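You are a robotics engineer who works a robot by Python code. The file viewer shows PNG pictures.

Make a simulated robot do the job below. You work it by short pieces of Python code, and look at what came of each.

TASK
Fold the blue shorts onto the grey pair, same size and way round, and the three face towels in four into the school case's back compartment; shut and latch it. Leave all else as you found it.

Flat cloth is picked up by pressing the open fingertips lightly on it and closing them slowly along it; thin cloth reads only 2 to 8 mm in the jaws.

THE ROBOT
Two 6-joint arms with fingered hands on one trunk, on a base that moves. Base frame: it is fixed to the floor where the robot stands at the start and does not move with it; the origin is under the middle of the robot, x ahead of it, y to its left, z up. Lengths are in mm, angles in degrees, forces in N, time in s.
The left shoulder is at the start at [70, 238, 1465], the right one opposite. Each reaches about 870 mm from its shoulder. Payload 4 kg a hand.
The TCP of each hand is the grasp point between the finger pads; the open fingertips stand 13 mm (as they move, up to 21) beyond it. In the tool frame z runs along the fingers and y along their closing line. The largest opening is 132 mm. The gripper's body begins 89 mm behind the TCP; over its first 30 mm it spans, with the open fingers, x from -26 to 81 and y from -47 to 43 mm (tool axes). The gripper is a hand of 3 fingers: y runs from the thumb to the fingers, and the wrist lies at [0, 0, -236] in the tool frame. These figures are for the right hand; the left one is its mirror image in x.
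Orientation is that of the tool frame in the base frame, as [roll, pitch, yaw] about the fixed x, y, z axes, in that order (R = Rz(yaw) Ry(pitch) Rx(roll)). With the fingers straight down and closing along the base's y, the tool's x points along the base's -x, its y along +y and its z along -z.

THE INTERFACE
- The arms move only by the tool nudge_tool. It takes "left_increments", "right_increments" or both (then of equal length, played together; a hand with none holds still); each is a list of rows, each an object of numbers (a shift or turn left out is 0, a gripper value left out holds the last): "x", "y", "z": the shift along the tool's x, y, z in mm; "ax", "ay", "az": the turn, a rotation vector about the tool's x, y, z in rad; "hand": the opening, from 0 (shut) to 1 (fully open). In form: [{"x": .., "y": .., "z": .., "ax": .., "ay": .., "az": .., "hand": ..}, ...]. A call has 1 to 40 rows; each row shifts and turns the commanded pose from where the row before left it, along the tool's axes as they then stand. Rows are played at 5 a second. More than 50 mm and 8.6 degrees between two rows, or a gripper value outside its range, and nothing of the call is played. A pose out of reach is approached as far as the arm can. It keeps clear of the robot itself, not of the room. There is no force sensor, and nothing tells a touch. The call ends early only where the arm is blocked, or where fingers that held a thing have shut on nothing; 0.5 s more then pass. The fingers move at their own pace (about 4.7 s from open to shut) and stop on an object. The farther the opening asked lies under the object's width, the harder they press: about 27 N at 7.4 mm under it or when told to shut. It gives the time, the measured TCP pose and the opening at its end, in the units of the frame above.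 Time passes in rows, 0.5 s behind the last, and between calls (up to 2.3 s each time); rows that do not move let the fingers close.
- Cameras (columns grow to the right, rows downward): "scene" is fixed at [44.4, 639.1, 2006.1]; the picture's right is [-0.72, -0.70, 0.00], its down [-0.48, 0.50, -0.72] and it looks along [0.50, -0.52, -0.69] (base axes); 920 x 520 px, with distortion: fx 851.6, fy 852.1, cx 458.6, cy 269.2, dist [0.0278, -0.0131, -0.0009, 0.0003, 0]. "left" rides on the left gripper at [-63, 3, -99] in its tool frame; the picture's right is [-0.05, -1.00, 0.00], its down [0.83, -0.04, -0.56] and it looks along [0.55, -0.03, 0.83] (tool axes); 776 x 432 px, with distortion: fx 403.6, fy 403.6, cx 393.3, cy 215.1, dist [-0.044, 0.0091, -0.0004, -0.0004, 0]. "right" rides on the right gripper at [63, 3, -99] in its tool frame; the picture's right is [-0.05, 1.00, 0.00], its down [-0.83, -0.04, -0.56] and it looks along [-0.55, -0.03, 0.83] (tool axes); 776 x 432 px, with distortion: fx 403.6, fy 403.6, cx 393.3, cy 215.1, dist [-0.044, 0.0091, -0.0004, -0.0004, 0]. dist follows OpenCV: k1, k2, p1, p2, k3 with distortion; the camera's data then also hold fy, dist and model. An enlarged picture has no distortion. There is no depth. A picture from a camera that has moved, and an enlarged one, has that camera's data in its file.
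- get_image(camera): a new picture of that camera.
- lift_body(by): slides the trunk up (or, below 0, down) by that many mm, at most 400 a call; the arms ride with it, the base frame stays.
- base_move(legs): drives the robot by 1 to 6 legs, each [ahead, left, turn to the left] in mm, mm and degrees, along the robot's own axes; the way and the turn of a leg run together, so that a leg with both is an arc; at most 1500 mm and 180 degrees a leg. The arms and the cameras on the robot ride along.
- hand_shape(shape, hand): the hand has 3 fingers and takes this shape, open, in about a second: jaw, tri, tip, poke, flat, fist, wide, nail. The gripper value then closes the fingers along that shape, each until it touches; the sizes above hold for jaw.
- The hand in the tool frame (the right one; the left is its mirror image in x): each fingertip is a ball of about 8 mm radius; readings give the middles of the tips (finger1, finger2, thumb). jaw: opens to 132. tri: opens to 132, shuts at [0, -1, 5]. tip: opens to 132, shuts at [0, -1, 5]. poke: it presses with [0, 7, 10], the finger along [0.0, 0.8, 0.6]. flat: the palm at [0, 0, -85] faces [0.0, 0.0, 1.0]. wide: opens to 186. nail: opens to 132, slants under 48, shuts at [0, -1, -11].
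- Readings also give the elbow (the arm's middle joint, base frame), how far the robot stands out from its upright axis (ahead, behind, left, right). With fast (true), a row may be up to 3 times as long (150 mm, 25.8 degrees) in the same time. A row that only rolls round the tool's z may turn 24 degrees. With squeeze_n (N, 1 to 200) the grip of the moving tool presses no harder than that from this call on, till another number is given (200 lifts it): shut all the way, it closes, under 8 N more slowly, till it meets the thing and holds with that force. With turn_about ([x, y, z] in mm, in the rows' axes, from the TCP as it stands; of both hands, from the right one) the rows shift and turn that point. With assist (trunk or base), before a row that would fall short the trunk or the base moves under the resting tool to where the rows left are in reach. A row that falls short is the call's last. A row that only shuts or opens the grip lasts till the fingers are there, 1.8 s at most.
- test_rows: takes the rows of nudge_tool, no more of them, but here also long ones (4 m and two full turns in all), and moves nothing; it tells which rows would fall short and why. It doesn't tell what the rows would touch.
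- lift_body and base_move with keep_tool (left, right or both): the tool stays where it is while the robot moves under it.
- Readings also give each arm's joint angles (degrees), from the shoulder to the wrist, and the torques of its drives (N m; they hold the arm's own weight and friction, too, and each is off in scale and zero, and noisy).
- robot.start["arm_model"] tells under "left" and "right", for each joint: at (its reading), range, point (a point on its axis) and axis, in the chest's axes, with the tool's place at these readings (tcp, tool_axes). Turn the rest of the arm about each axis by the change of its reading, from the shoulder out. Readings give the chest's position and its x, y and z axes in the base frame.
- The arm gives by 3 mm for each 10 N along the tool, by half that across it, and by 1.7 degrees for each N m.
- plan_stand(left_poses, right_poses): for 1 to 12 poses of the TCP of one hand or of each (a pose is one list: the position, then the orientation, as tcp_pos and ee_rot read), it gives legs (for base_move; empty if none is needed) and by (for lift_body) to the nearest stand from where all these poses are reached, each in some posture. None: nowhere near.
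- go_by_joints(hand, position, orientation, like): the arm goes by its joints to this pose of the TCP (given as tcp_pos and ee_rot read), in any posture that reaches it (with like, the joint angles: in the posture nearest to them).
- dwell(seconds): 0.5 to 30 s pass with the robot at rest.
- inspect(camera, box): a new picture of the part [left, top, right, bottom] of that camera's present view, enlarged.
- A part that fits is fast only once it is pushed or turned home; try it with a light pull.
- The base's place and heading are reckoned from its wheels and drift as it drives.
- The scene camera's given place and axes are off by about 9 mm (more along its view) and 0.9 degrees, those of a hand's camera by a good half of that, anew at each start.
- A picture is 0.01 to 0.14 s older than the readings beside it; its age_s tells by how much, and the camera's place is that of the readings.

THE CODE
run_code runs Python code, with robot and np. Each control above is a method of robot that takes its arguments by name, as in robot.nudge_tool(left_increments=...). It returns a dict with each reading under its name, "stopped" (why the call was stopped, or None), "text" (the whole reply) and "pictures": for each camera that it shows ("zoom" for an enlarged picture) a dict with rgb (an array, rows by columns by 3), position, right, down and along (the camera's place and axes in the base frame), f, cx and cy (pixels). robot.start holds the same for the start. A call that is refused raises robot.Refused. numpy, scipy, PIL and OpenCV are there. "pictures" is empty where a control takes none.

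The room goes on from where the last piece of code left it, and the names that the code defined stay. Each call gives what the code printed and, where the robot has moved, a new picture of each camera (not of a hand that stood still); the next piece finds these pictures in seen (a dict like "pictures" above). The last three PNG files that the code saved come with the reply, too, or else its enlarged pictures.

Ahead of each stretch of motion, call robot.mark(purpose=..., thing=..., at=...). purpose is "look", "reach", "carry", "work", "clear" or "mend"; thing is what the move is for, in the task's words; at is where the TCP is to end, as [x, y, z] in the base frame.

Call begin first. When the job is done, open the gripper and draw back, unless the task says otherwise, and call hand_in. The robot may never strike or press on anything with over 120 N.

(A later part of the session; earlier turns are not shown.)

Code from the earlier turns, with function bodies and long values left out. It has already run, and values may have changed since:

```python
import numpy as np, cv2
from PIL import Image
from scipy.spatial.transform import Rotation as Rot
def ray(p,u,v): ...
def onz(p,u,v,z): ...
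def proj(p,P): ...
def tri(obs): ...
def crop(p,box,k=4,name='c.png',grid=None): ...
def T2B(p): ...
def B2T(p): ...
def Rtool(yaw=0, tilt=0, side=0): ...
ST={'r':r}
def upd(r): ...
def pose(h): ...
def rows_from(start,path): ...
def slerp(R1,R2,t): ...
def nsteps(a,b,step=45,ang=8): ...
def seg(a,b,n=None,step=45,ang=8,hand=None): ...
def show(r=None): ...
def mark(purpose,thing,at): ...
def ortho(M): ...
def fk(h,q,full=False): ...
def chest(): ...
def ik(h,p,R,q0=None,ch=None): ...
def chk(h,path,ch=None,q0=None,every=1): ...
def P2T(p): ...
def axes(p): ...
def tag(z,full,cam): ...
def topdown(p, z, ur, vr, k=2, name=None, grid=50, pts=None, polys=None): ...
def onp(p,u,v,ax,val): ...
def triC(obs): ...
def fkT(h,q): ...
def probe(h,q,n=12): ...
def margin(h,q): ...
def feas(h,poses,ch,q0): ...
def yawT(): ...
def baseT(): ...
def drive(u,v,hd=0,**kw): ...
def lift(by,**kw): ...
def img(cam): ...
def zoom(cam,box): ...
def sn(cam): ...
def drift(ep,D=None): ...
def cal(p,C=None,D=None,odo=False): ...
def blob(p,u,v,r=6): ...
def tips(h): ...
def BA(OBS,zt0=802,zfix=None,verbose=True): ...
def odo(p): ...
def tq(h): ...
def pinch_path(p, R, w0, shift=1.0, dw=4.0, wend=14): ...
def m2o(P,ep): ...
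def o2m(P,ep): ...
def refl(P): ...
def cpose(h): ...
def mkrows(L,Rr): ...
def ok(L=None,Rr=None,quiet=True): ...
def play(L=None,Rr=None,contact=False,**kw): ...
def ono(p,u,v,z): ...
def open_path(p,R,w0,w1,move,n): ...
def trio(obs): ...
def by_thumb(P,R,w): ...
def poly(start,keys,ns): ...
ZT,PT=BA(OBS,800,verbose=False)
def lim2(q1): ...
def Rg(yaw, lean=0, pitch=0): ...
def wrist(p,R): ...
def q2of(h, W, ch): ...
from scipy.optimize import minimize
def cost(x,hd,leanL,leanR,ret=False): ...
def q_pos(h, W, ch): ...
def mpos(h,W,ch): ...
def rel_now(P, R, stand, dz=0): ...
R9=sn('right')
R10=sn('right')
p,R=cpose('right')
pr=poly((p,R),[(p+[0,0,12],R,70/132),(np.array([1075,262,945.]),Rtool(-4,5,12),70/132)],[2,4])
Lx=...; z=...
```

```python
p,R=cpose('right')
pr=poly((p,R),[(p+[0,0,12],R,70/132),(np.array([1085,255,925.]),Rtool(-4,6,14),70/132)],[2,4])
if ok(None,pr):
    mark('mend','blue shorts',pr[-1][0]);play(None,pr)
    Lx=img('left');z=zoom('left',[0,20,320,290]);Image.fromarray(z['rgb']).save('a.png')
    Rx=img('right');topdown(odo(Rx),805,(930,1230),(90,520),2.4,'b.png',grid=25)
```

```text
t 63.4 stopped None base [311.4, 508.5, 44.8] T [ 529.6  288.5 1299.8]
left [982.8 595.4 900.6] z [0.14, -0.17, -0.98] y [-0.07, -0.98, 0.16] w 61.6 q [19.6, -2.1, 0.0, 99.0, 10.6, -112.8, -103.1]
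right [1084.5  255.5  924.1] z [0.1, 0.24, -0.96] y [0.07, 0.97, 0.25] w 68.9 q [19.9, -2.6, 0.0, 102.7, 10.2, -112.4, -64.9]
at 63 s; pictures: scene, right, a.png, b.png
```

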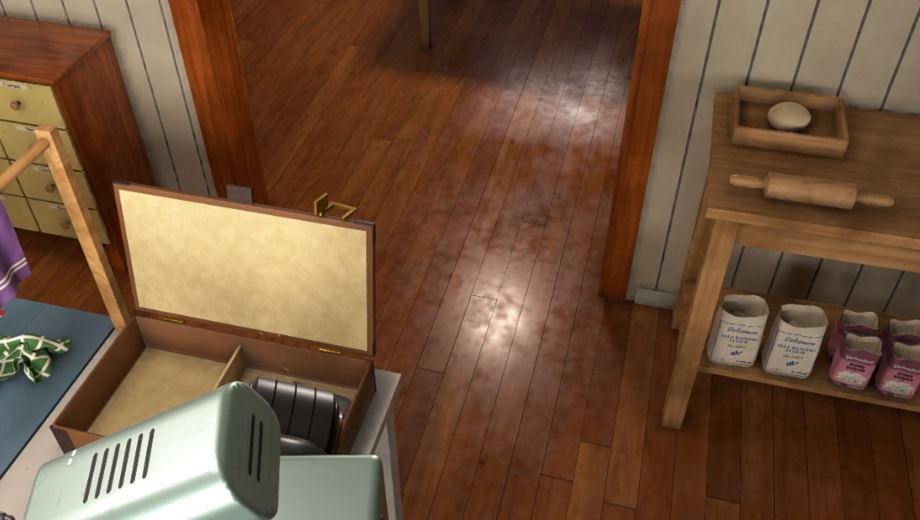

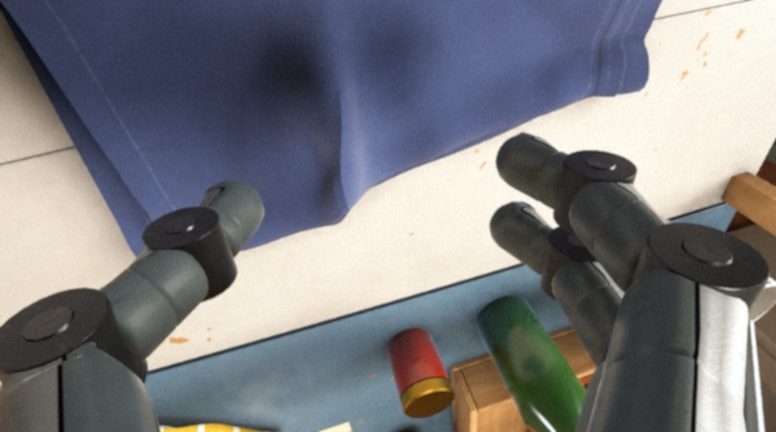

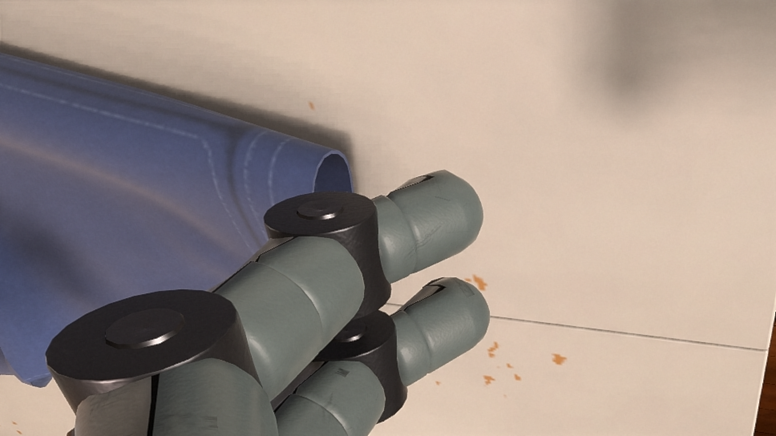

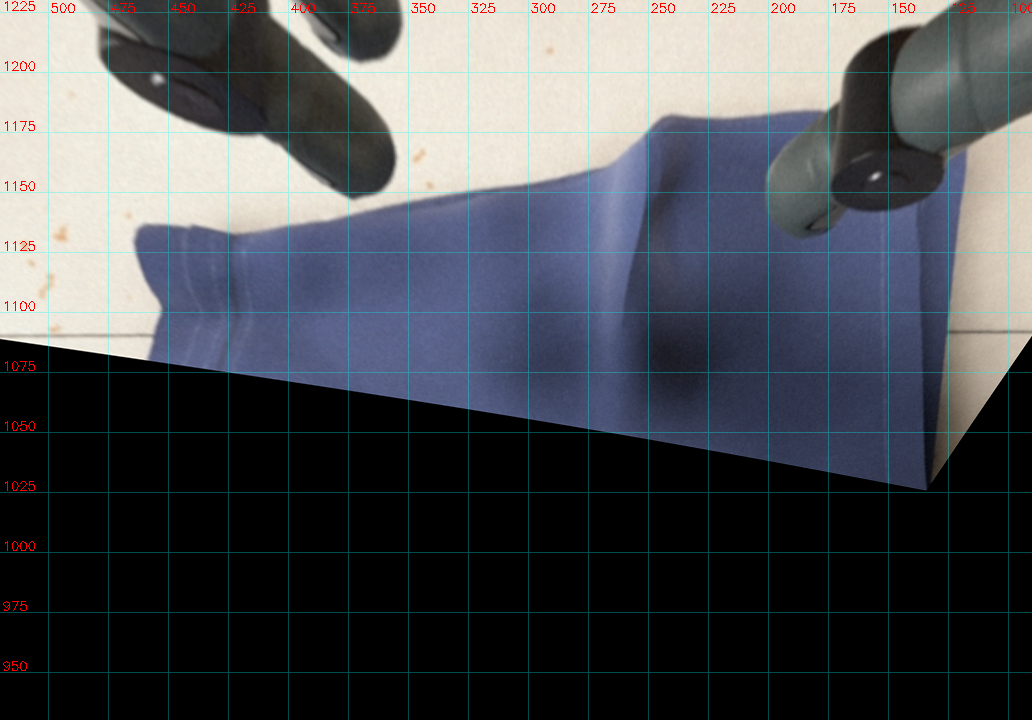

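```python
R11=Rx;gR=(np.array([1128,262,814.]),Rtool(-4,0.5,0));aR=(gR[0]+[0,0,24],gR[1])
pr=seg(pose('right'),aR,3,hand=72/132)+seg(aR,gR,4,hand=72/132)
if ok(None,pr):
    mark('reach','blue shorts',gR[0]);play(None,pr,contact=True);print(tips('right'),ST['r']['right_fingertips'],tq('right'))
```

```text
t 65.3 stopped None base [311.4, 508.5, 44.8] T [ 528.3  288.3 1299.9]
left [981.7 595.1 901.1] z [0.14, -0.17, -0.97] y [-0.07, -0.98, 0.16] w 61.6 q [19.5, -2.1, 0.0, 99.0, 10.5, -112.8, -103.1]
right [1127.9  261.5  817.4] z [0.01, -0.0, -1.0] y [0.07, 1.0, -0.0] w 70.3 q [29.8, -7.1, 0.0, 68.3, -6.5, -97.6, -68.2]
[[1119.9  305.6  812.2]
 [1143.5  303.   813. ]
 [1124.8  216.1  813. ]] [[11.2, 43.5, 5.0], [-12.5, 42.6, 4.5], [-0.1, -45.5, 4.5]] [11.8 -1.3 -0.4  4.  -0.1  0.1  0.1]
at 65 s; pictures: scene, right
```

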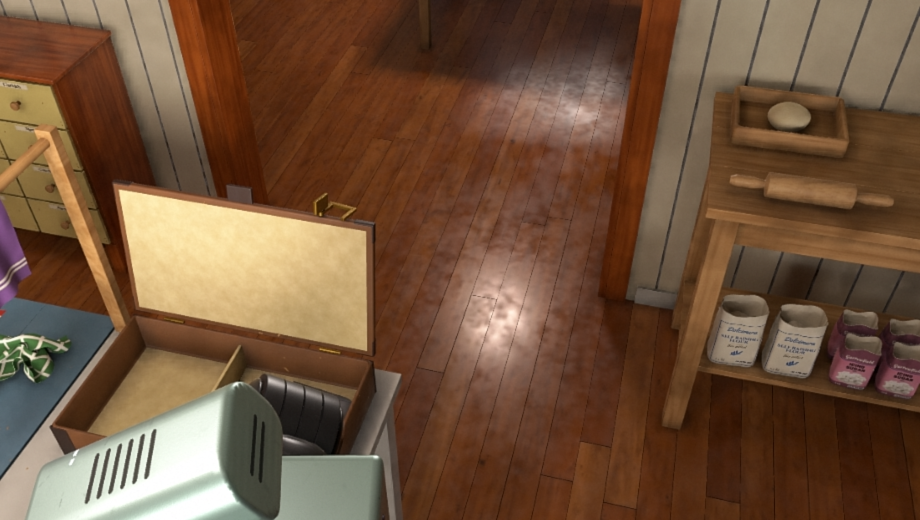

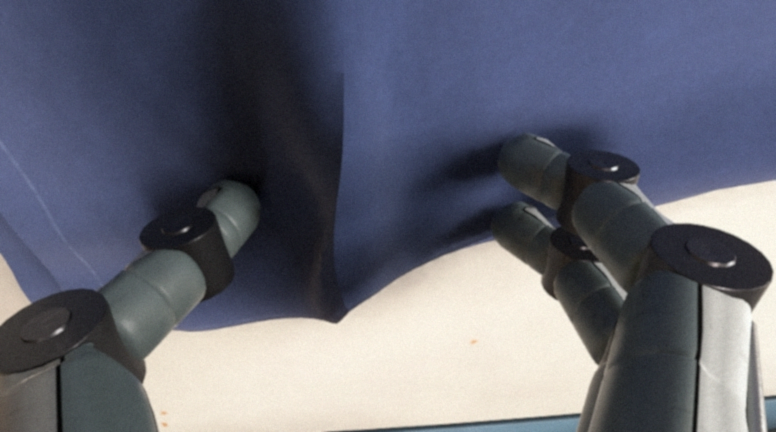

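```python
qR=(gR[0]+[0,0,-5.5],gR[1])
pr=[(qR[0]+[0,0,2],qR[1]),qR,qR]+pinch_path(*qR,70,shift=0,dw=5,wend=24)
pr=[(p+[0,0,-0.001*i],R)+tuple(x) for i,(p,R,*x) in enumerate(pr)]
mark('reach','blue shorts',qR[0]);play(None,pr,contact=True);print(tips('right'),ST['r']['right_fingertips'],tq('right'))
z=zoom('left',[0,20,320,290]);Image.fromarray(z['rgb']).save('a.png');z=zoom('right',[0,130,520,400]);Image.fromarray(cv2.convertScaleAbs(z['rgb'],alpha=1.6)).save('b.png')
```

```text
t 70.7 stopped None base [311.4, 508.5, 44.8] T [ 527.7  289.1 1300. ]
left [981.7 595.7 901.1] z [0.14, -0.17, -0.97] y [-0.07, -0.98, 0.17] w 61.6 q [19.6, -2.1, 0.0, 98.9, 10.5, -112.7, -103.1]
right [1129.3  263.8  815.1] z [0.02, 0.01, -1.0] y [0.07, 1.0, 0.01] w 15.7 q [30.0, -7.0, 0.0, 67.6, -6.1, -96.7, -68.1]
[[1117.8  274.9  812.4]
 [1142.   274.6  812.5]
 [1128.2  254.5  814.8]] [[12.3, 10.2, 2.6], [-11.9, 11.7, 2.9], [0.4, -9.3, 0.2]] [ 8.2 -0.  -0.3  2.5 -0.7 -0.1  0.1]
at 71 s; pictures: scene, right, a.png, b.png
```

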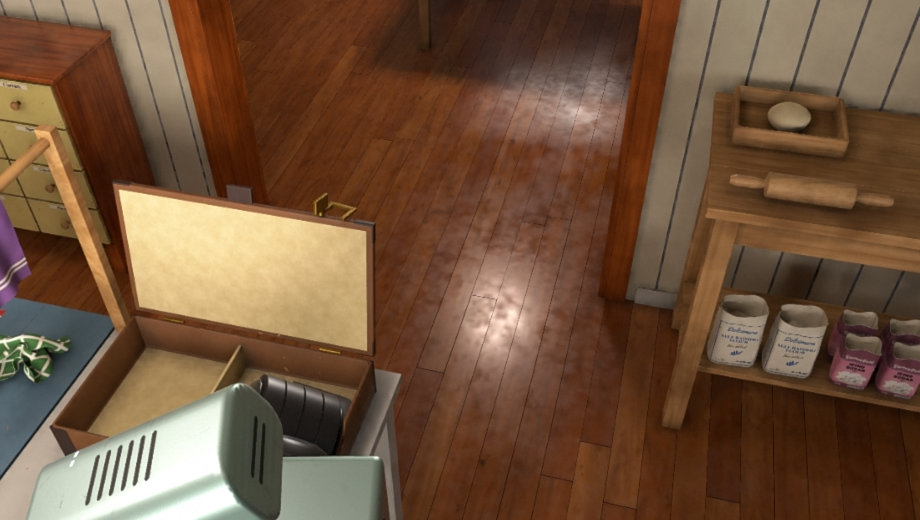

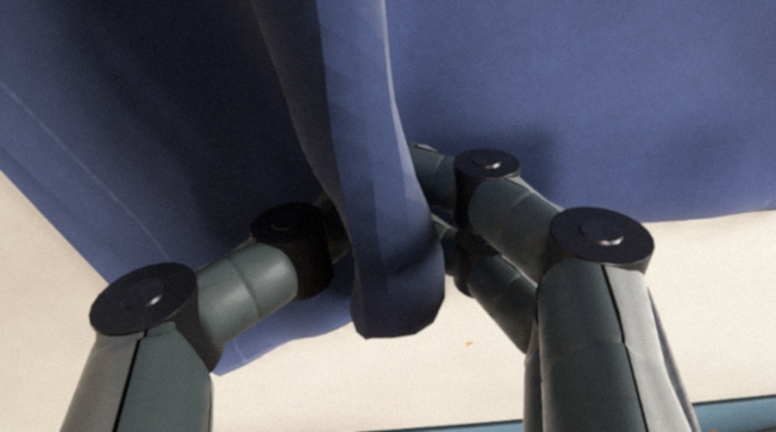

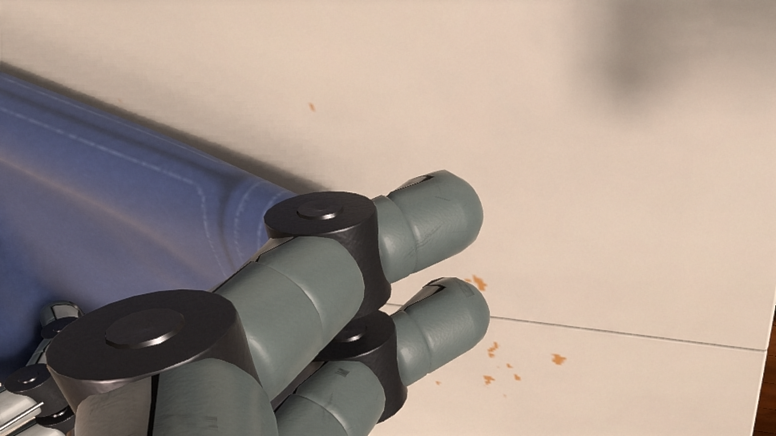

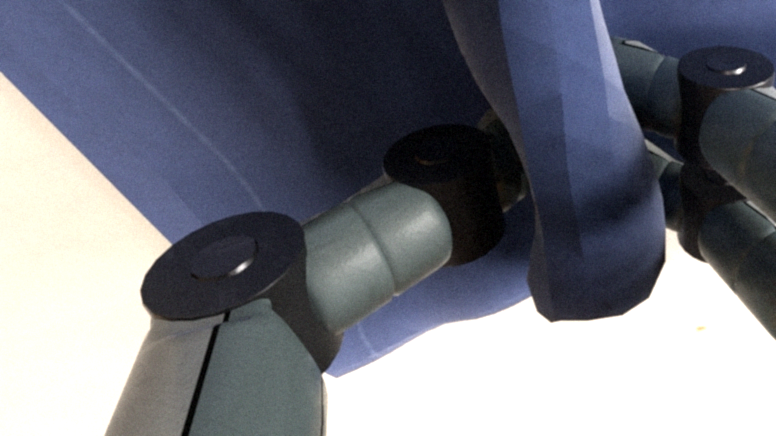

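```python
p,R=cpose('right')
pr=poly((p,R),[(np.array([1128,263,824.]),Rtool(-4,2,6)),(np.array([1128,262,838.]),Rtool(-4,4,45))],[2,6])
print(ik('right',*pr[-1][:2],ch=[554,-18,1300,15]),ik('left',[1010,275,819],Rg(-184,6),ch=[554,-18,1300,15]))
if ok(None,pr):
    mark('work','blue shorts',pr[-1][0]);play(None,pr)
    mark('reach','blue shorts',[1003,290,901]);drive(552,-18,15,keep_tool='right')
    Rx=img('right');Image.fromarray(Rx['rgb']).save('a.png')
```

```text
(array([ 37.6, -20.5,   0. ,  41.1,  25.8, -58.5, -69.3]), 5.106360613596315e-13) (array([  15.4,  -10.4,    0. ,   88.7,   -8.4,  -98.6, -108.4]), 3.5670649773769985e-13)
t 73.0 stopped None base [311.4, 508.5, 44.8] T [ 529.6  288.1 1299.8]
left [982.6 595.  900.9] z [0.14, -0.17, -0.98] y [-0.07, -0.98, 0.16] w 61.6 q [19.5, -2.1, 0.0, 99.0, 10.5, -112.8, -103.1]
right [1128.4  261.2  838.3] z [0.07, 0.71, -0.7] y [0.07, 0.7, 0.71] w 12.3 q [18.3, 13.5, 0.0, 75.4, 56.2, -80.4, -74.8]
t 77.4 stopped None base [418.8, 365.1, 45.4] T [ 547.5  110.8 1299.8]
left [999.  419.5 900.6] z [0.14, -0.17, -0.97] y [-0.06, -0.98, 0.17] w 61.6 q [19.5, -2.1, 0.0, 99.1, 10.5, -112.8, -103.1]
right [1129.   263.3  838.1] z [0.07, 0.7, -0.71] y [0.07, 0.7, 0.71] w 12.3 q [24.1, -9.2, 0.0, 68.0, 33.6, -74.5, -70.8]
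baseT [545.2 106.8  15.4]
at 77 s; pictures: scene, right, left, a.png
```

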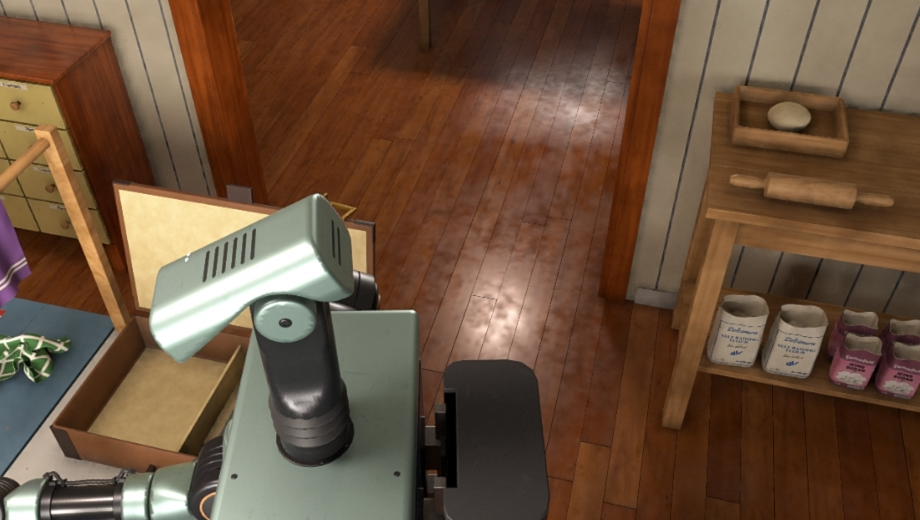

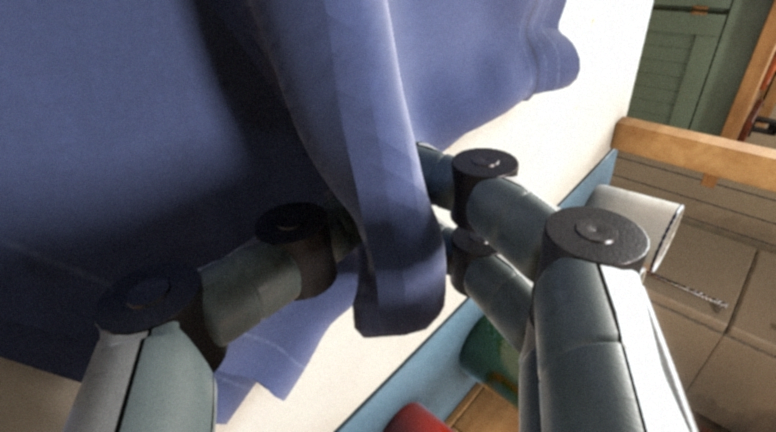

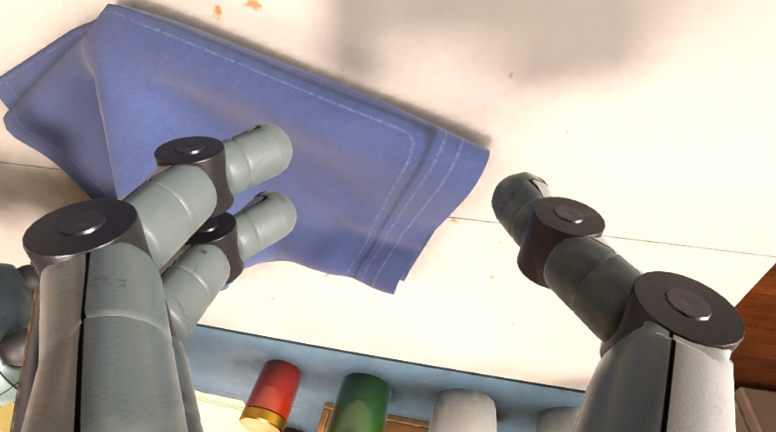

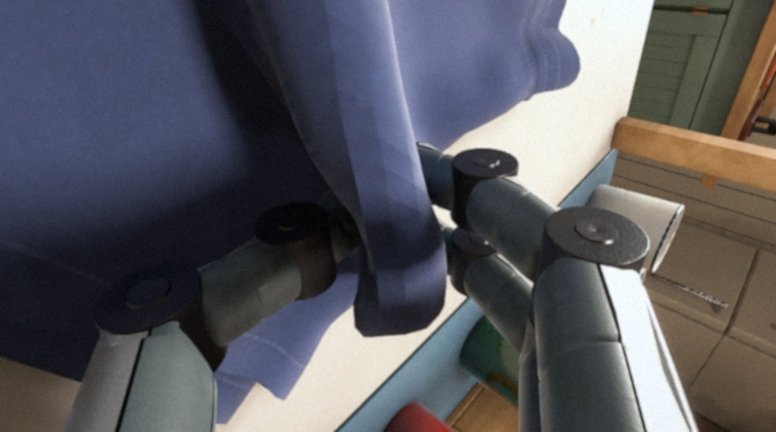

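```python
print([l for l in ST['r']['text'].split('\n') if not l.startswith(('left_','right_'))])
L12=sn('left');R12=sn('right')
topdown(odo(L12),812,(930,1230),(140,520),2.6,'a.png',grid=25)
z=zoom('left',[0,0,260,200]);Image.fromarray(z['rgb']).save('b.png')
print('crotch',ono(L12,108,5,815),'waist',ono(L12,489,150,812),ono(L12,394,294,806),'ridge',ono(L12,98,80,825),ono(L12,116,190,850))
```

```text
['time_s: 77.4', 'trunk travel left (down, up): [-746.0, 194.0]', 'robot x, y, heading: [418.8, 365.1, 45.4]', 'stands out: [630.0, 260.0, 300.0, 300.0]', 'chest position: [418.7, 369.7, 1299.8]', 'chest axes: [[0.703, 0.7112, -0.0029], [-0.7112, 0.703, -0.0006], [0.0016, 0.0024, 1.0]]', 'cut short: leg 1']
crotch [971.3 265.9 815. ] waist [1033.1  452.7  812. ] [1172.8  402.5  806. ] ridge [1005.3  250.   825. ] [1058.   253.2  850. ]
at 78 s; pictures: a.png, b.png
```

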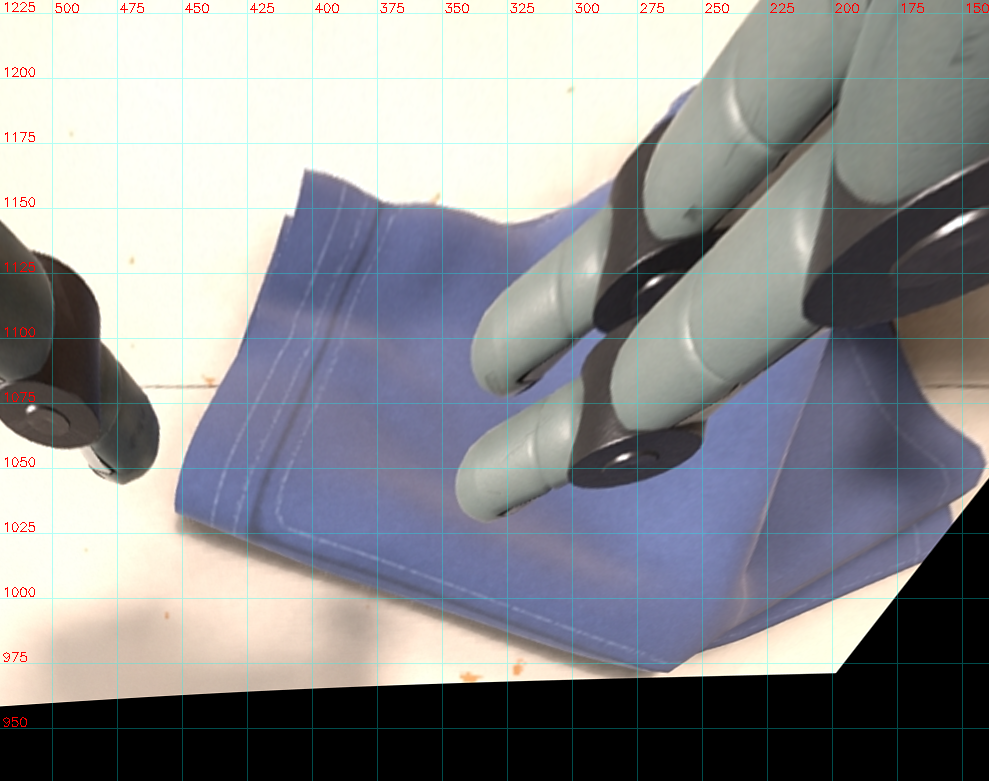

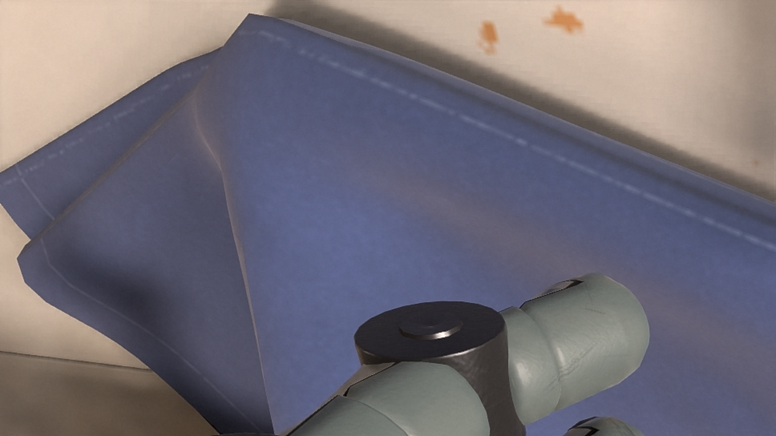

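```python
PLx=np.array([1012,262,817.]);pR,RR=pose('right')
for cz in (1300,1250):
  for hd in (15,22):
    for tilt,fw in ((45,4),(55,0)):
        WL=wrist(PLx,Rg(-184,8));WR=wrist(pR,Rtool(-4,fw,tilt))
        def c(x):
            ch=[x[0],x[1],cz,hd];return -min(mpos('left',WL,ch)[0],mpos('right',WR,ch)[0])
        C=Rot.from_euler('z',hd,degrees=True).as_matrix();x0=(WL+C@[-470,-170,0])[:2]
        s=minimize(c,x0,method='Nelder-Mead',options=dict(maxfev=50,initial_simplex=np.vstack([x0,x0+np.eye(2)*25])))
        ch=np.array(list(s.x)+[cz,hd]);c0_=np.array([547.5,110.8,cz,15.4])
        print(cz,hd,tilt,s.x,round(-s.fun,1),mpos('left',WL,ch)[1],mpos('right',WR,ch)[1],[round(mpos('right',WR,c0_+(ch-c0_)*t)[0],1) for t in (0,.25,.5,.75,.9)])
```

```text
1300 15 45 [538.2 -34.1] 1.1 [17.2 -9.8 85.7] [ 51.  -20.   17.6] [np.float64(2.2), np.float64(-0.0), np.float64(-1.2), np.float64(-1.3), np.float64(-0.5)]
1300 15 55 [560.7 -38.7] 1.7 [13.4 -8.9 91.1] [ 47.2 -18.1  19.2] [np.float64(7.2), np.float64(4.3), np.float64(2.1), np.float64(0.9), np.float64(0.9)]
1300 22 45 [550.6 -93.6] 1.9 [22.6 -9.2 78. ] [ 50.2 -18.9  19.7] [np.float64(2.2), np.float64(-0.2), np.float64(-1.4), np.float64(-1.1), np.float64(0.1)]
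1300 22 55 [570.  -96.1] 2.6 [19.3 -8.4 83. ] [ 46.1 -17.   21.8] [np.float64(7.2), np.float64(4.1), np.float64(2.0), np.float64(1.1), np.float64(1.6)]
1250 15 45 [517.5 -44. ] 1.9 [23.1 -9.2 86.5] [ 55.  -20.5  20. ] [np.float64(1.3), np.float64(-0.8), np.float64(-1.6), np.float64(-1.1), np.float64(-0.0)]
1250 15 55 [536.3 -48.5] 2.6 [20.1 -8.4 91.2] [ 51.1 -18.6  21.9] [np.float64(6.2), np.float64(3.5), np.float64(1.7), np.float64(1.1), np.float64(1.4)]
1250 22 45 [527.  -99.4] 3.2 [28.7 -9.7 77.7] [ 53.4 -18.8  23.6] [np.float64(1.3), np.float64(-0.7), np.float64(-1.3), np.float64(-0.2), np.float64(1.1)]
1250 22 55 [ 546.7 -107.7] 3.5 [25.8 -8.1 82.7] [ 50.  -17.3  24.5] [np.float64(6.2), np.float64(3.3), np.float64(1.6), np.float64(1.4), np.float64(2.2)]
at 78 s; pictures: none, as the robot has not moved
```

```python
pr=seg(pose('right'),(np.array([1129,262,846.]),Rtool(-4,-2,58)),3)
if ok(None,pr):
    mark('reach','blue shorts',[1008,277,901]);play(None,pr);drive(553,-36,15.4,keep_tool='right');print(ST['r']['text'].split('\n')[-1])
    Rx=img('right');Image.fromarray(Rx['rgb']).save('a.png')
```

```text
t 78.5 stopped None base [418.8, 365.2, 45.4] T [ 547.9  110.2 1299.8]
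left [999.2 419.2 900.8] z [0.14, -0.17, -0.98] y [-0.06, -0.98, 0.16] w 61.6 q [19.5, -2.1, 0.0, 99.1, 10.6, -112.8, -103.1]
right [1129.4  261.5  846.3] z [-0.03, 0.85, -0.53] y [0.07, 0.53, 0.85] w 11.5 q [27.8, -3.8, 0.0, 57.0, 55.1, -74.4, -81.3]
t 82.3 stopped None base [486.8, 245.7, 45.4] T [ 555.   -32.8 1299.8]
left [1006.2  275.4  900.6] z [0.14, -0.17, -0.97] y [-0.06, -0.98, 0.17] w 61.6 q [19.5, -2.1, 0.0, 99.2, 10.5, -112.8, -103.1]
right [1130.2  261.5  844.8] z [-0.03, 0.85, -0.53] y [0.07, 0.53, 0.85] w 11.5 q [49.0, -16.1, 0.0, 16.8, 55.0, -53.6, -91.0]
baseT [544.4 -30.6  15.4]
chest axes: [[0.7036, 0.7106, -0.0031], [-0.7106, 0.7036, -0.0005], [0.0019, 0.0025, 1.0]]
at 82 s; pictures: scene, right, left, a.png
```

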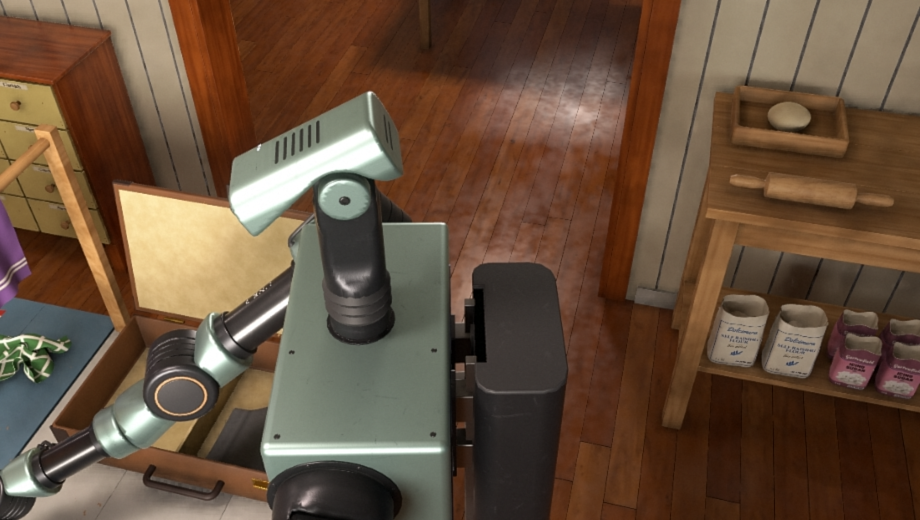

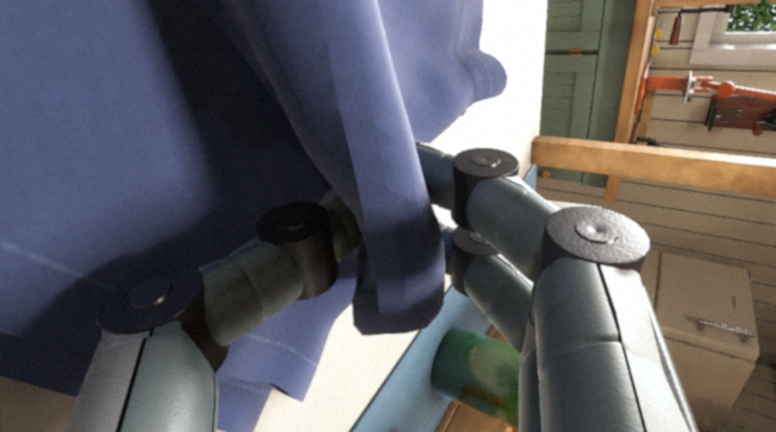

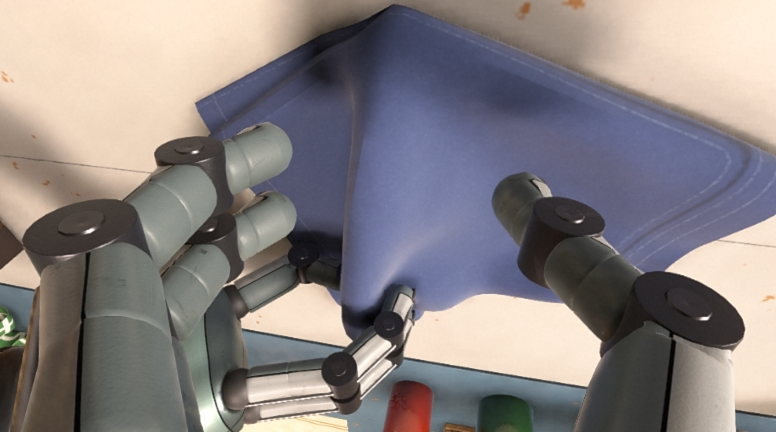

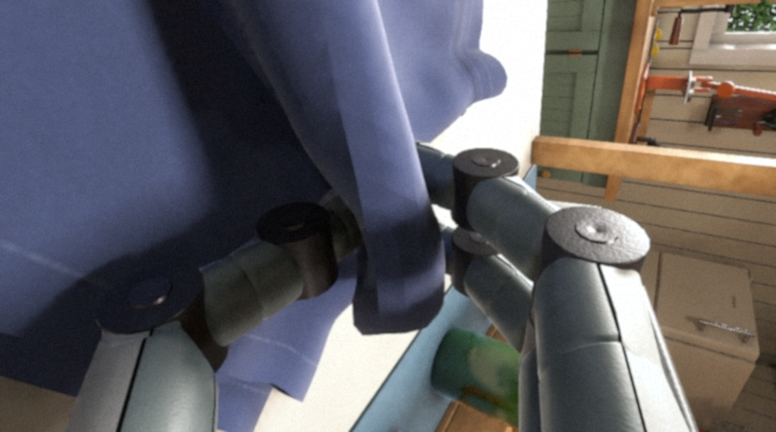

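```python
def baseT():
    c,C=chest();h=yawT();return np.r_[c[:2]-3.5*np.array([np.cos(np.radians(h)),np.sin(np.radians(h))]),h]
L13=sn('left')
topdown(odo(L13),808,(940,1130),(130,400),3.6,'a.png',grid=25)
print('crotch',trio([(L12,108,5),(L13,394,5)]),'inner hem',ono(L13,196,103,803),'spots',ono(L13,574,3,799.7),ono(L13,7,78,799.7),PT['E'])
gL=(np.array([1010,258,817.]),Rg(-184,6));aL=(gL[0]+[-2,0,30],gL[1])
pl=seg(pose('left'),aL,3,hand=60/132)+seg(aL,gL,4,hand=60/132);ok(pl,None,False)
```

```text
crotch (array([974.5, 258.9, 808. ]), [1.1, 1.1]) inner hem [1033.5  142.2  803. ] spots [972.9 333.6 799.7] [1028.3    8.   799.7] [1033.2   11.6  799.8]
["left hand would fall short: row 3 (row 3: the arm would meet the robot's body; short by 6.0 mm and 1.0 degrees; the last pose is in reach with the trunk moved by 50.0 mm; with assist the robot looks for a place from which the rows are in reach)"]
at 82 s; pictures: scene, a.png
```

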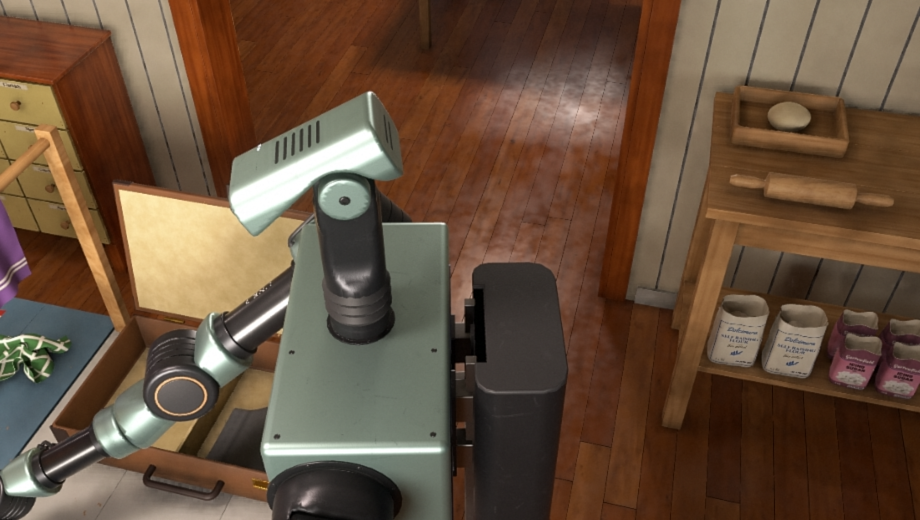

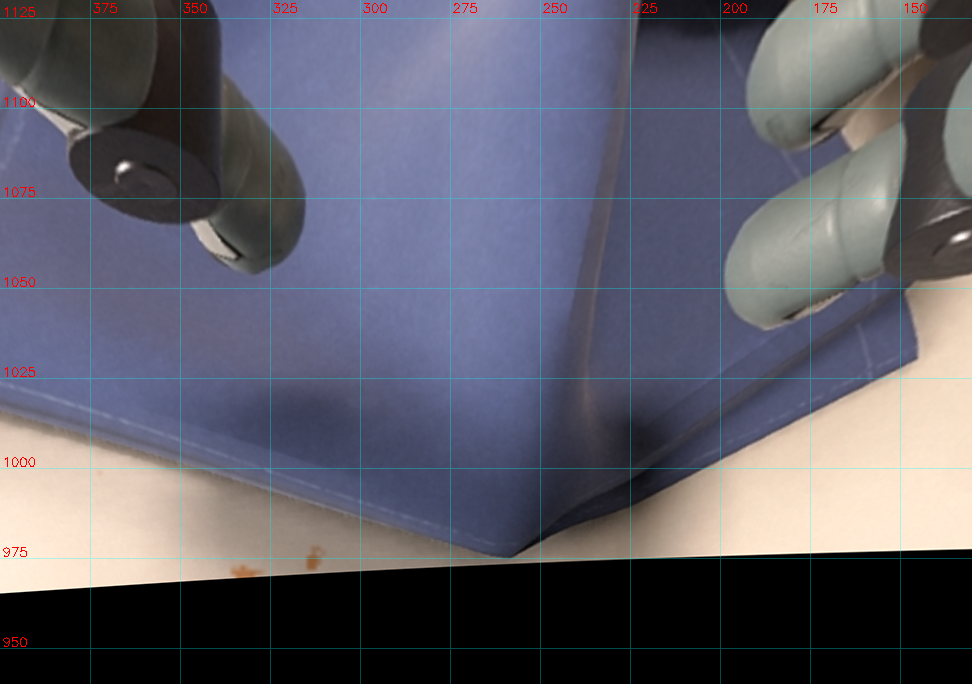

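```python
for lean in (6,8,10):
    gL=(np.array([1016,257,817.]),Rg(-184,lean));aL=(gL[0]+[-2,2,32],Rtool(-184,lean,-4))
    pl=seg(pose('left'),aL,3,hand=58/132)+seg(aL,gL,3,hand=58/132);pl+=seg(gL,(gL[0]+[0,0,-7],gL[1]),2)
    print(ik('left',*gL)[0])
    if ok(pl): 
        mark('reach','blue shorts',gL[0]);play(pl,None,contact=True);print(tips('left'),ST['r']['left_fingertips'],tq('left'));break
```

```text
[  16.5  -11.2    0.    87.    -9.2  -97.8 -108.3]
["left hand would fall short: row 6 (row 6: the arm would meet the robot's body; short by 5.0 mm and 1.0 degrees; the last pose is in reach with the trunk moved by 50.0 mm; with assist the robot looks for a place from which the rows are in reach)"]
[  15.   -11.1    0.    88.8   -8.5  -96.3 -108.6]
t 84.3 stopped None base [486.8, 245.8, 45.4] T [ 553.3  -33.7 1300. ]
left [1016.5  257.2  817.6] z [0.14, -0.02, -0.99] y [-0.07, -1.0, 0.01] w 58.0 q [14.9, -10.7, 0.0, 89.3, -7.5, -96.6, -108.7]
right [1128.8  261.   845.5] z [-0.03, 0.85, -0.53] y [0.07, 0.53, 0.85] w 11.5 q [48.9, -16.1, 0.0, 16.9, 54.9, -53.7, -91.0]
[[1002.7  222.1  812.8]
 [1026.7  219.8  814.8]
 [1020.2  295.3  813. ]] [[-11.8, 36.0, 3.5], [12.3, 36.6, 4.9], [0.3, -38.3, 4.4]] [ 6.5 -1.   0.2  1.1 -0.   0.3  0.1]
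at 84 s; pictures: scene, left
```

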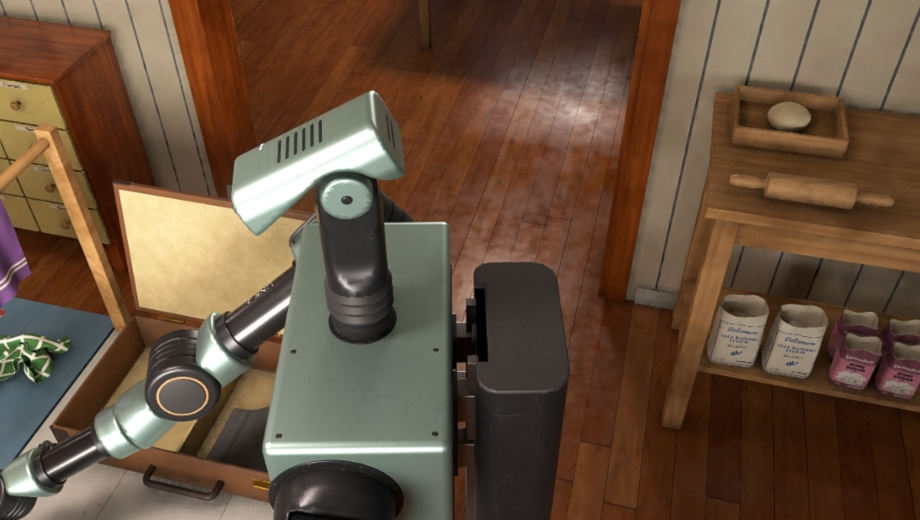

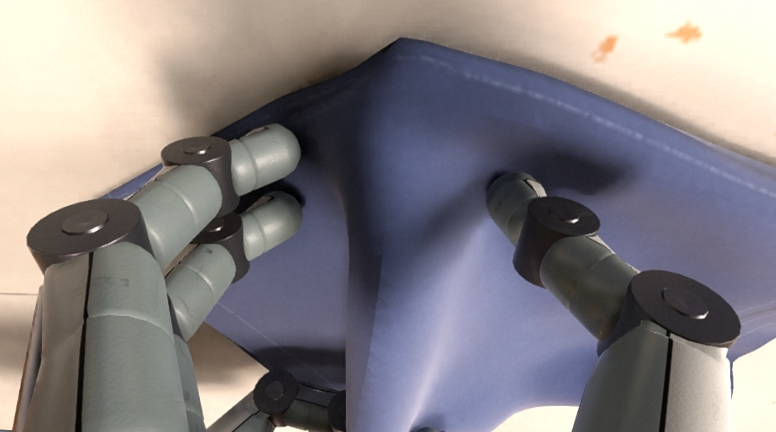

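```python
p,R=cpose('left')
pl=pinch_path(p+[0,0,-1],R,58,shift=0,dw=5,wend=22)
pl=[(q+[0,0,-0.001*i],R)+tuple(x) for i,(q,R,*x) in enumerate(pl)]
mark('reach','blue shorts',p);play(pl,None,contact=True);print(tips('left'),ST['r']['left_fingertips'],tq('left'))
Rx=img('right');Image.fromarray(Rx['rgb']).save('a.png')
```

```text
t 88.0 stopped None base [486.8, 245.8, 45.4] T [ 553.7  -33.9 1299.8]
left [1016.4  257.8  815.8] z [0.14, -0.01, -0.99] y [-0.07, -1.0, 0.0] w 14.8 q [14.8, -10.8, 0.0, 89.2, -8.0, -96.2, -108.7]
right [1129.5  260.6  845.7] z [-0.03, 0.85, -0.53] y [0.07, 0.53, 0.85] w 11.5 q [48.9, -16.0, 0.0, 16.9, 54.9, -53.7, -90.9]
[[1004.3  247.5  810.9]
 [1027.9  245.9  814.6]
 [1017.3  266.4  814.8]] [[-11.9, 11.2, 3.3], [12.0, 11.1, 2.9], [0.2, -8.6, 1.0]] [ 8.6 -6.9  0.1  1.3 -0.2 -0.2  0. ]
at 88 s; pictures: scene, left, a.png
```

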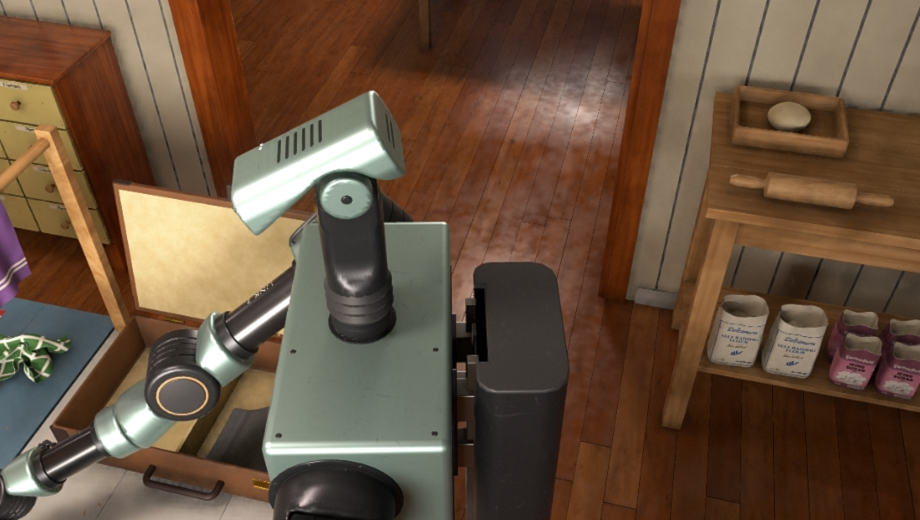

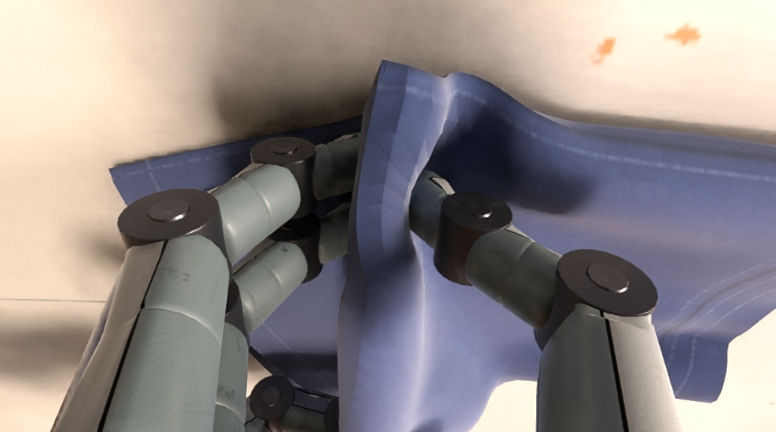

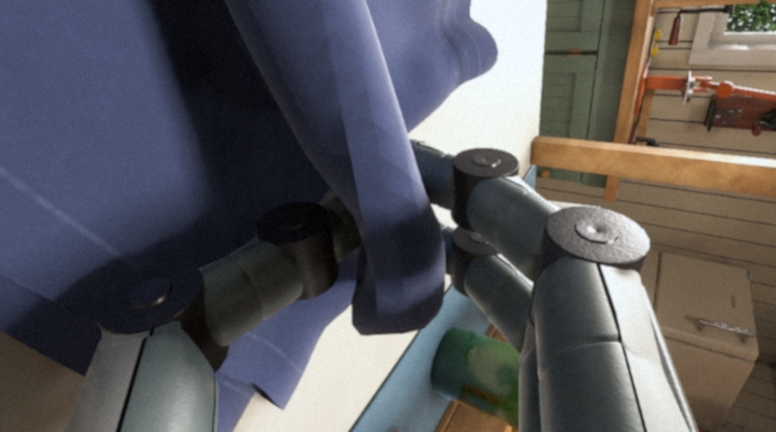

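```python
pR13=np.array([1130.2,261.5,844.8]);RR=pose('right')[1]
def on_tool(p,u,v,P,R,x):
    o,r=ray(odo(p),u,v);o=R.T@(o-P);r=R.T@r;return o+r*(x-o[0])/r[0]
print([on_tool(L13,*uv,pR13,RR,x) for uv,x in [((389,327),24),((341,369),24),((235,388),24),((404,293),12),((303,258),12),((228,300),12),((345,388),20),((403,335),20)]])
def keys_case(du=0,dv=0):
    K=[]
    for u,z,fw in ((965,1075,25),(962,995,22),(880,935,16),(815,860,8)):
        K.append(((np.array([u+du,-167+dv,z]),Rtool(-262,fw,-26)),(np.array([u+du,-280+dv,z]),Rtool(-90,fw,8))))
    return K
K=keys_case()
for su,sv,cz in ((330,-195,1464),(370,-195,1464),(330,-195,1420),(370,-195,1420),(410,-195,1464),(370,-210,1464)):
    ch=[su,sv,cz,0]
    mL,qL=feas('left',[k[0] for k in K],ch,[30,-8,0,70,0,-90,-160]);mR,qR=feas('right',[k[1] for k in K],ch,[30,-8,0,70,0,-90,0])
    print(su,sv,cz,round(mL,1),round(mR,1))
    if (su,sv,cz)==(370,-195,1464): print(np.array(qL),np.array(qR))
```

```text
[array([ 24. ,  32. , -10.9]), array([ 24. ,  44.1, -40.1]), array([ 24. ,  35. , -88.9]), array([12. ,  9. ,  7.1]), array([ 12. , -38. , -41.9]), array([ 12. , -24. , -89.5]), array([ 20. ,  51.9, -40.9]), array([20. , 36.9, -5.1])]
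330 -195 1464 -5.7 -6.5
370 -195 1464 -12.6 -10.7
[[  18.   -19.9    0.    91.8    3.8  -83.2 -164. ]
 [  17.4  -16.2    0.    79.5    8.2  -73.5 -165.9]
 [   6.1  -16.8    0.    84.5    8.7  -74.1 -170.1]
 [   2.4  -15.2    0.    76.9   10.6  -71.5 -172. ]] [[ 19.  -21.7   0.   93.4 -14.4 -87.3   1.8]
 [ 17.8 -18.1   0.   82.  -10.8 -77.9   4. ]
 [  6.  -19.4   0.   87.6 -11.7 -77.7   1.4]
 [  1.2 -17.5   0.   81.   -9.8 -74.5   1.7]]
330 -195 1420 -5.8 -8.1
370 -195 1420 -10.4 -13.0
410 -195 1464 -22.6 -22.7
370 -210 1464 -12.3 -16.6
at 88 s; pictures: none, as the robot has not moved
```

```python
def keys_case(du=0,dv=0,yl=-255):
    K=[]
    for u,z,fw in ((965,1075,18),(962,995,16),(885,940,12),(818,880,8)):
        K.append(((np.array([u+du,-167+dv,z]),Rtool(yl,fw,-40)),(np.array([u+du,-280+dv,z]),Rtool(-90,fw,10))))
    return K
K=keys_case()
for su in (290,320,350):
  for sv in (-165,-150):
    for cz in (1464,1490):
        ch=[su,sv,cz,0]
        mL,qL=feas('left',[k[0] for k in K],ch,[30,-8,0,70,0,-90,-160]);mR,qR=feas('right',[k[1] for k in K],ch,[30,-8,0,70,0,-90,0])
        print(su,sv,cz,round(mL,1),round(mR,1))
        if (su,sv,cz)==(320,-165,1464): print(np.array(qL),np.array(qR))
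```

```text
290 -165 1464 -0.4 0.8
290 -165 1490 -12.4 1.5
290 -150 1464 -0.1 2.5
290 -150 1490 -10.8 3.1
320 -165 1464 0.2 -0.5
[[  31.9  -11.9    0.    68.9   26.5  -78.2 -154.3]
 [  33.5  -10.1    0.    52.4   31.   -67.3 -162.4]
 [  20.8  -10.6    0.    62.3   30.4  -70.  -165.3]
 [  13.1  -10.4    0.    62.2   31.6  -68.1 -170.7]] [[ 33.4 -11.3   0.   75.6  -1.4 -90.7   6.1]
 [ 32.3  -9.8   0.   63.4   0.2 -79.4   5.5]
 [ 19.4 -10.9   0.   73.7  -1.  -80.9   3.6]
 [ 10.3 -11.    0.   75.5  -1.1 -77.8   2.1]]
320 -165 1490 -7.7 0.3
320 -150 1464 -1.4 1.4
320 -150 1490 -6.5 2.1
350 -165 1464 -1.7 -1.9
350 -165 1490 -5.6 -1.0
350 -150 1464 -3.5 0.2
350 -150 1490 -5.6 1.0
at 88 s; pictures: none, as the robot has not moved
```

```python
pL,RL=cpose('left');pR,RR=pose('right')
kl=[(np.array([1016,258,846.]),Rtool(-184,10,-8)),(np.array([1012,258,911.]),Rtool(-188,14,-22))]
kr=[(pR+[0,0,4],RR),(np.array([1126,254,911.]),Rtool(-8,2,52))]
pl=poly((pL,RL),kl,[4,5]);pr=poly((pR,RR),kr,[4,5])
if ok(pl,pr):
    mark('carry','blue shorts',[1012,258,1075]);play(pl,pr);lift(164)
```

```text
["right hand would fall short: row 5, 6, 7, 8, 9 (row 5: the arm would meet the robot's body; short by 5.0 mm and 1.0 degrees; the last pose is in reach with the trunk moved by -450.0 mm; with assist the robot looks for a place from which the rows are in reach)"]
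at 88 s; pictures: scene
```

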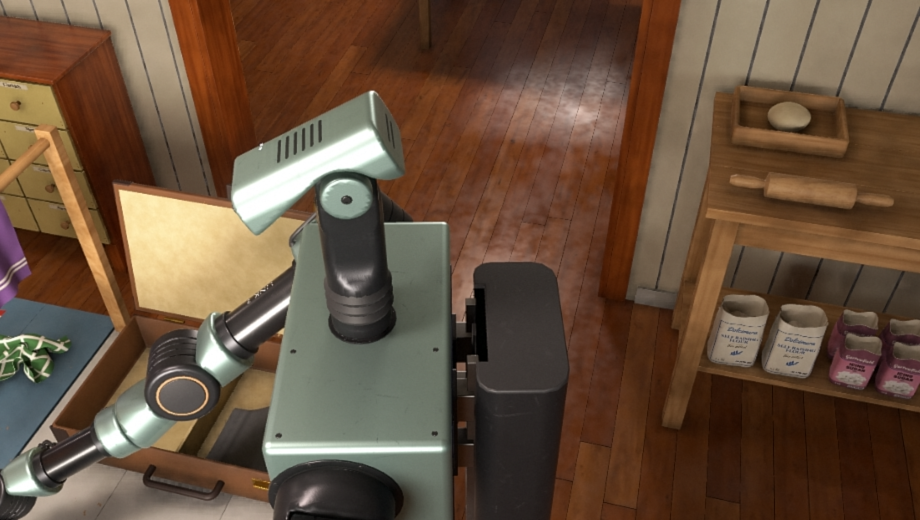

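```python
kl=[(np.array([1016,257,846.]),Rtool(-184,10,-8)),(np.array([1014,240,911.]),Rtool(-200,12,-28))]
kr=[(pR+[0,-5,4],RR),(np.array([1120,200,911.]),Rtool(-22,0,54))]
pl=poly((pL,RL),kl,[4,6]);pr=poly((pR,RR),kr,[4,6])
chk('left',pl,every=3);chk('right',pr,every=3)
if ok(pl,pr):
    mark('carry','blue shorts',[1014,240,1075]);play(pl,pr);lift(164)
```

```text
0 [1016.   257.   818.2] [  15.2   -9.7   88.9   -5.1  -96.5 -108.1] err 0.0
3 [1016.  257.  846.] [  16.    -6.3   92.9    4.1 -101.1 -106.2] err 0.0
6 [1015.   248.5  878.5] [  17.2   -1.    95.8   19.8 -105.  -108.6] err 0.0
9 [1014.  240.  911.] [  19.     4.1   96.1   35.6 -107.  -110.3] err 0.0
0 [1129.5  259.3  846.7] [ 52.2 -15.8  10.8  57.6 -52.1 -93.9] err 1.1
3 [1129.5  255.6  849.7] [ 47.6 -15.7  20.   53.7 -55.3 -89.3] err 0.0
6 [1124.8  227.8  880.4] [ 34.2 -16.   50.8  41.6 -67.8 -65.6] err 0.0
9 [1120.  200.  911.] [ 29.3 -15.8  65.9  36.9 -76.4 -50. ] err 0.0
["right hand would fall short: row 6, 7, 8, 9, 10 (row 6: the arm would meet the robot's body; short by 14.0 mm and 3.0 degrees; the last pose is in reach with the trunk moved by 100.0 mm; with assist the robot looks for a place from which the rows are in reach)"]
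at 88 s; pictures: scene
```

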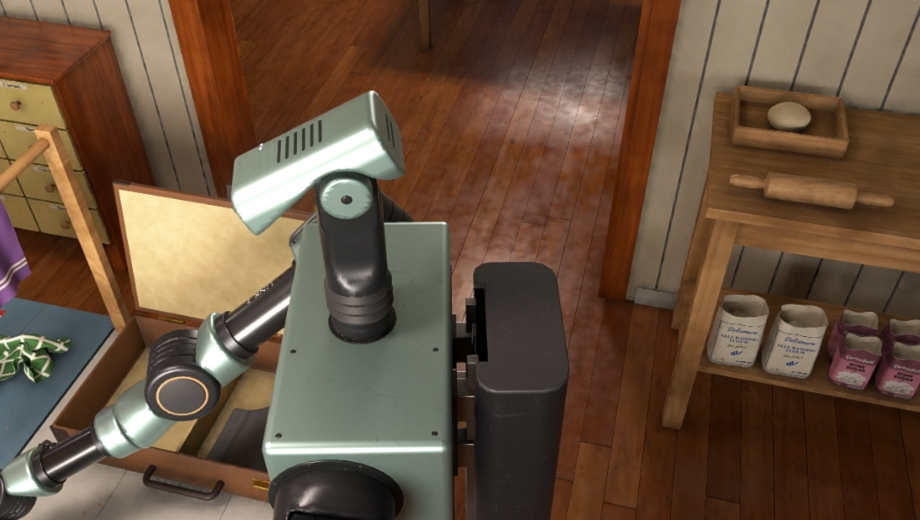

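```python
pl=poly((pL,RL),[(np.array([1016,258,846.]),Rtool(-184,10,-10))],[4])
if ok(pl):
    mark('carry','blue shorts',[1016,258,1036]);play(pl);lift(190)
```

```text
t 89.5 stopped None base [486.8, 245.8, 45.4] T [ 554.9  -32.9 1299.8]
left [1015.3  257.9  848.8] z [0.17, -0.18, -0.97] y [-0.07, -0.98, 0.17] w 13.4 q [15.8, -4.7, 0.0, 94.0, 8.0, -102.3, -105.4]
right [1129.9  261.5  845.1] z [-0.04, 0.85, -0.53] y [0.07, 0.53, 0.85] w 11.5 q [48.9, -16.1, 0.0, 17.1, 54.8, -53.8, -90.8]
t 92.4 stopped None base [486.8, 245.8, 45.4] T [ 555.9  -32.4 1489.3]
left [1016.   258.3 1038. ] z [0.17, -0.18, -0.97] y [-0.07, -0.98, 0.17] w 13.4 q [15.8, -4.7, 0.0, 94.0, 8.1, -102.3, -105.4]
right [1130.9  262.  1033.9] z [-0.03, 0.85, -0.53] y [0.07, 0.53, 0.85] w 11.5 q [49.1, -16.1, 0.0, 16.5, 55.1, -53.5, -91.1]
at 92 s; pictures: scene, right, left
```

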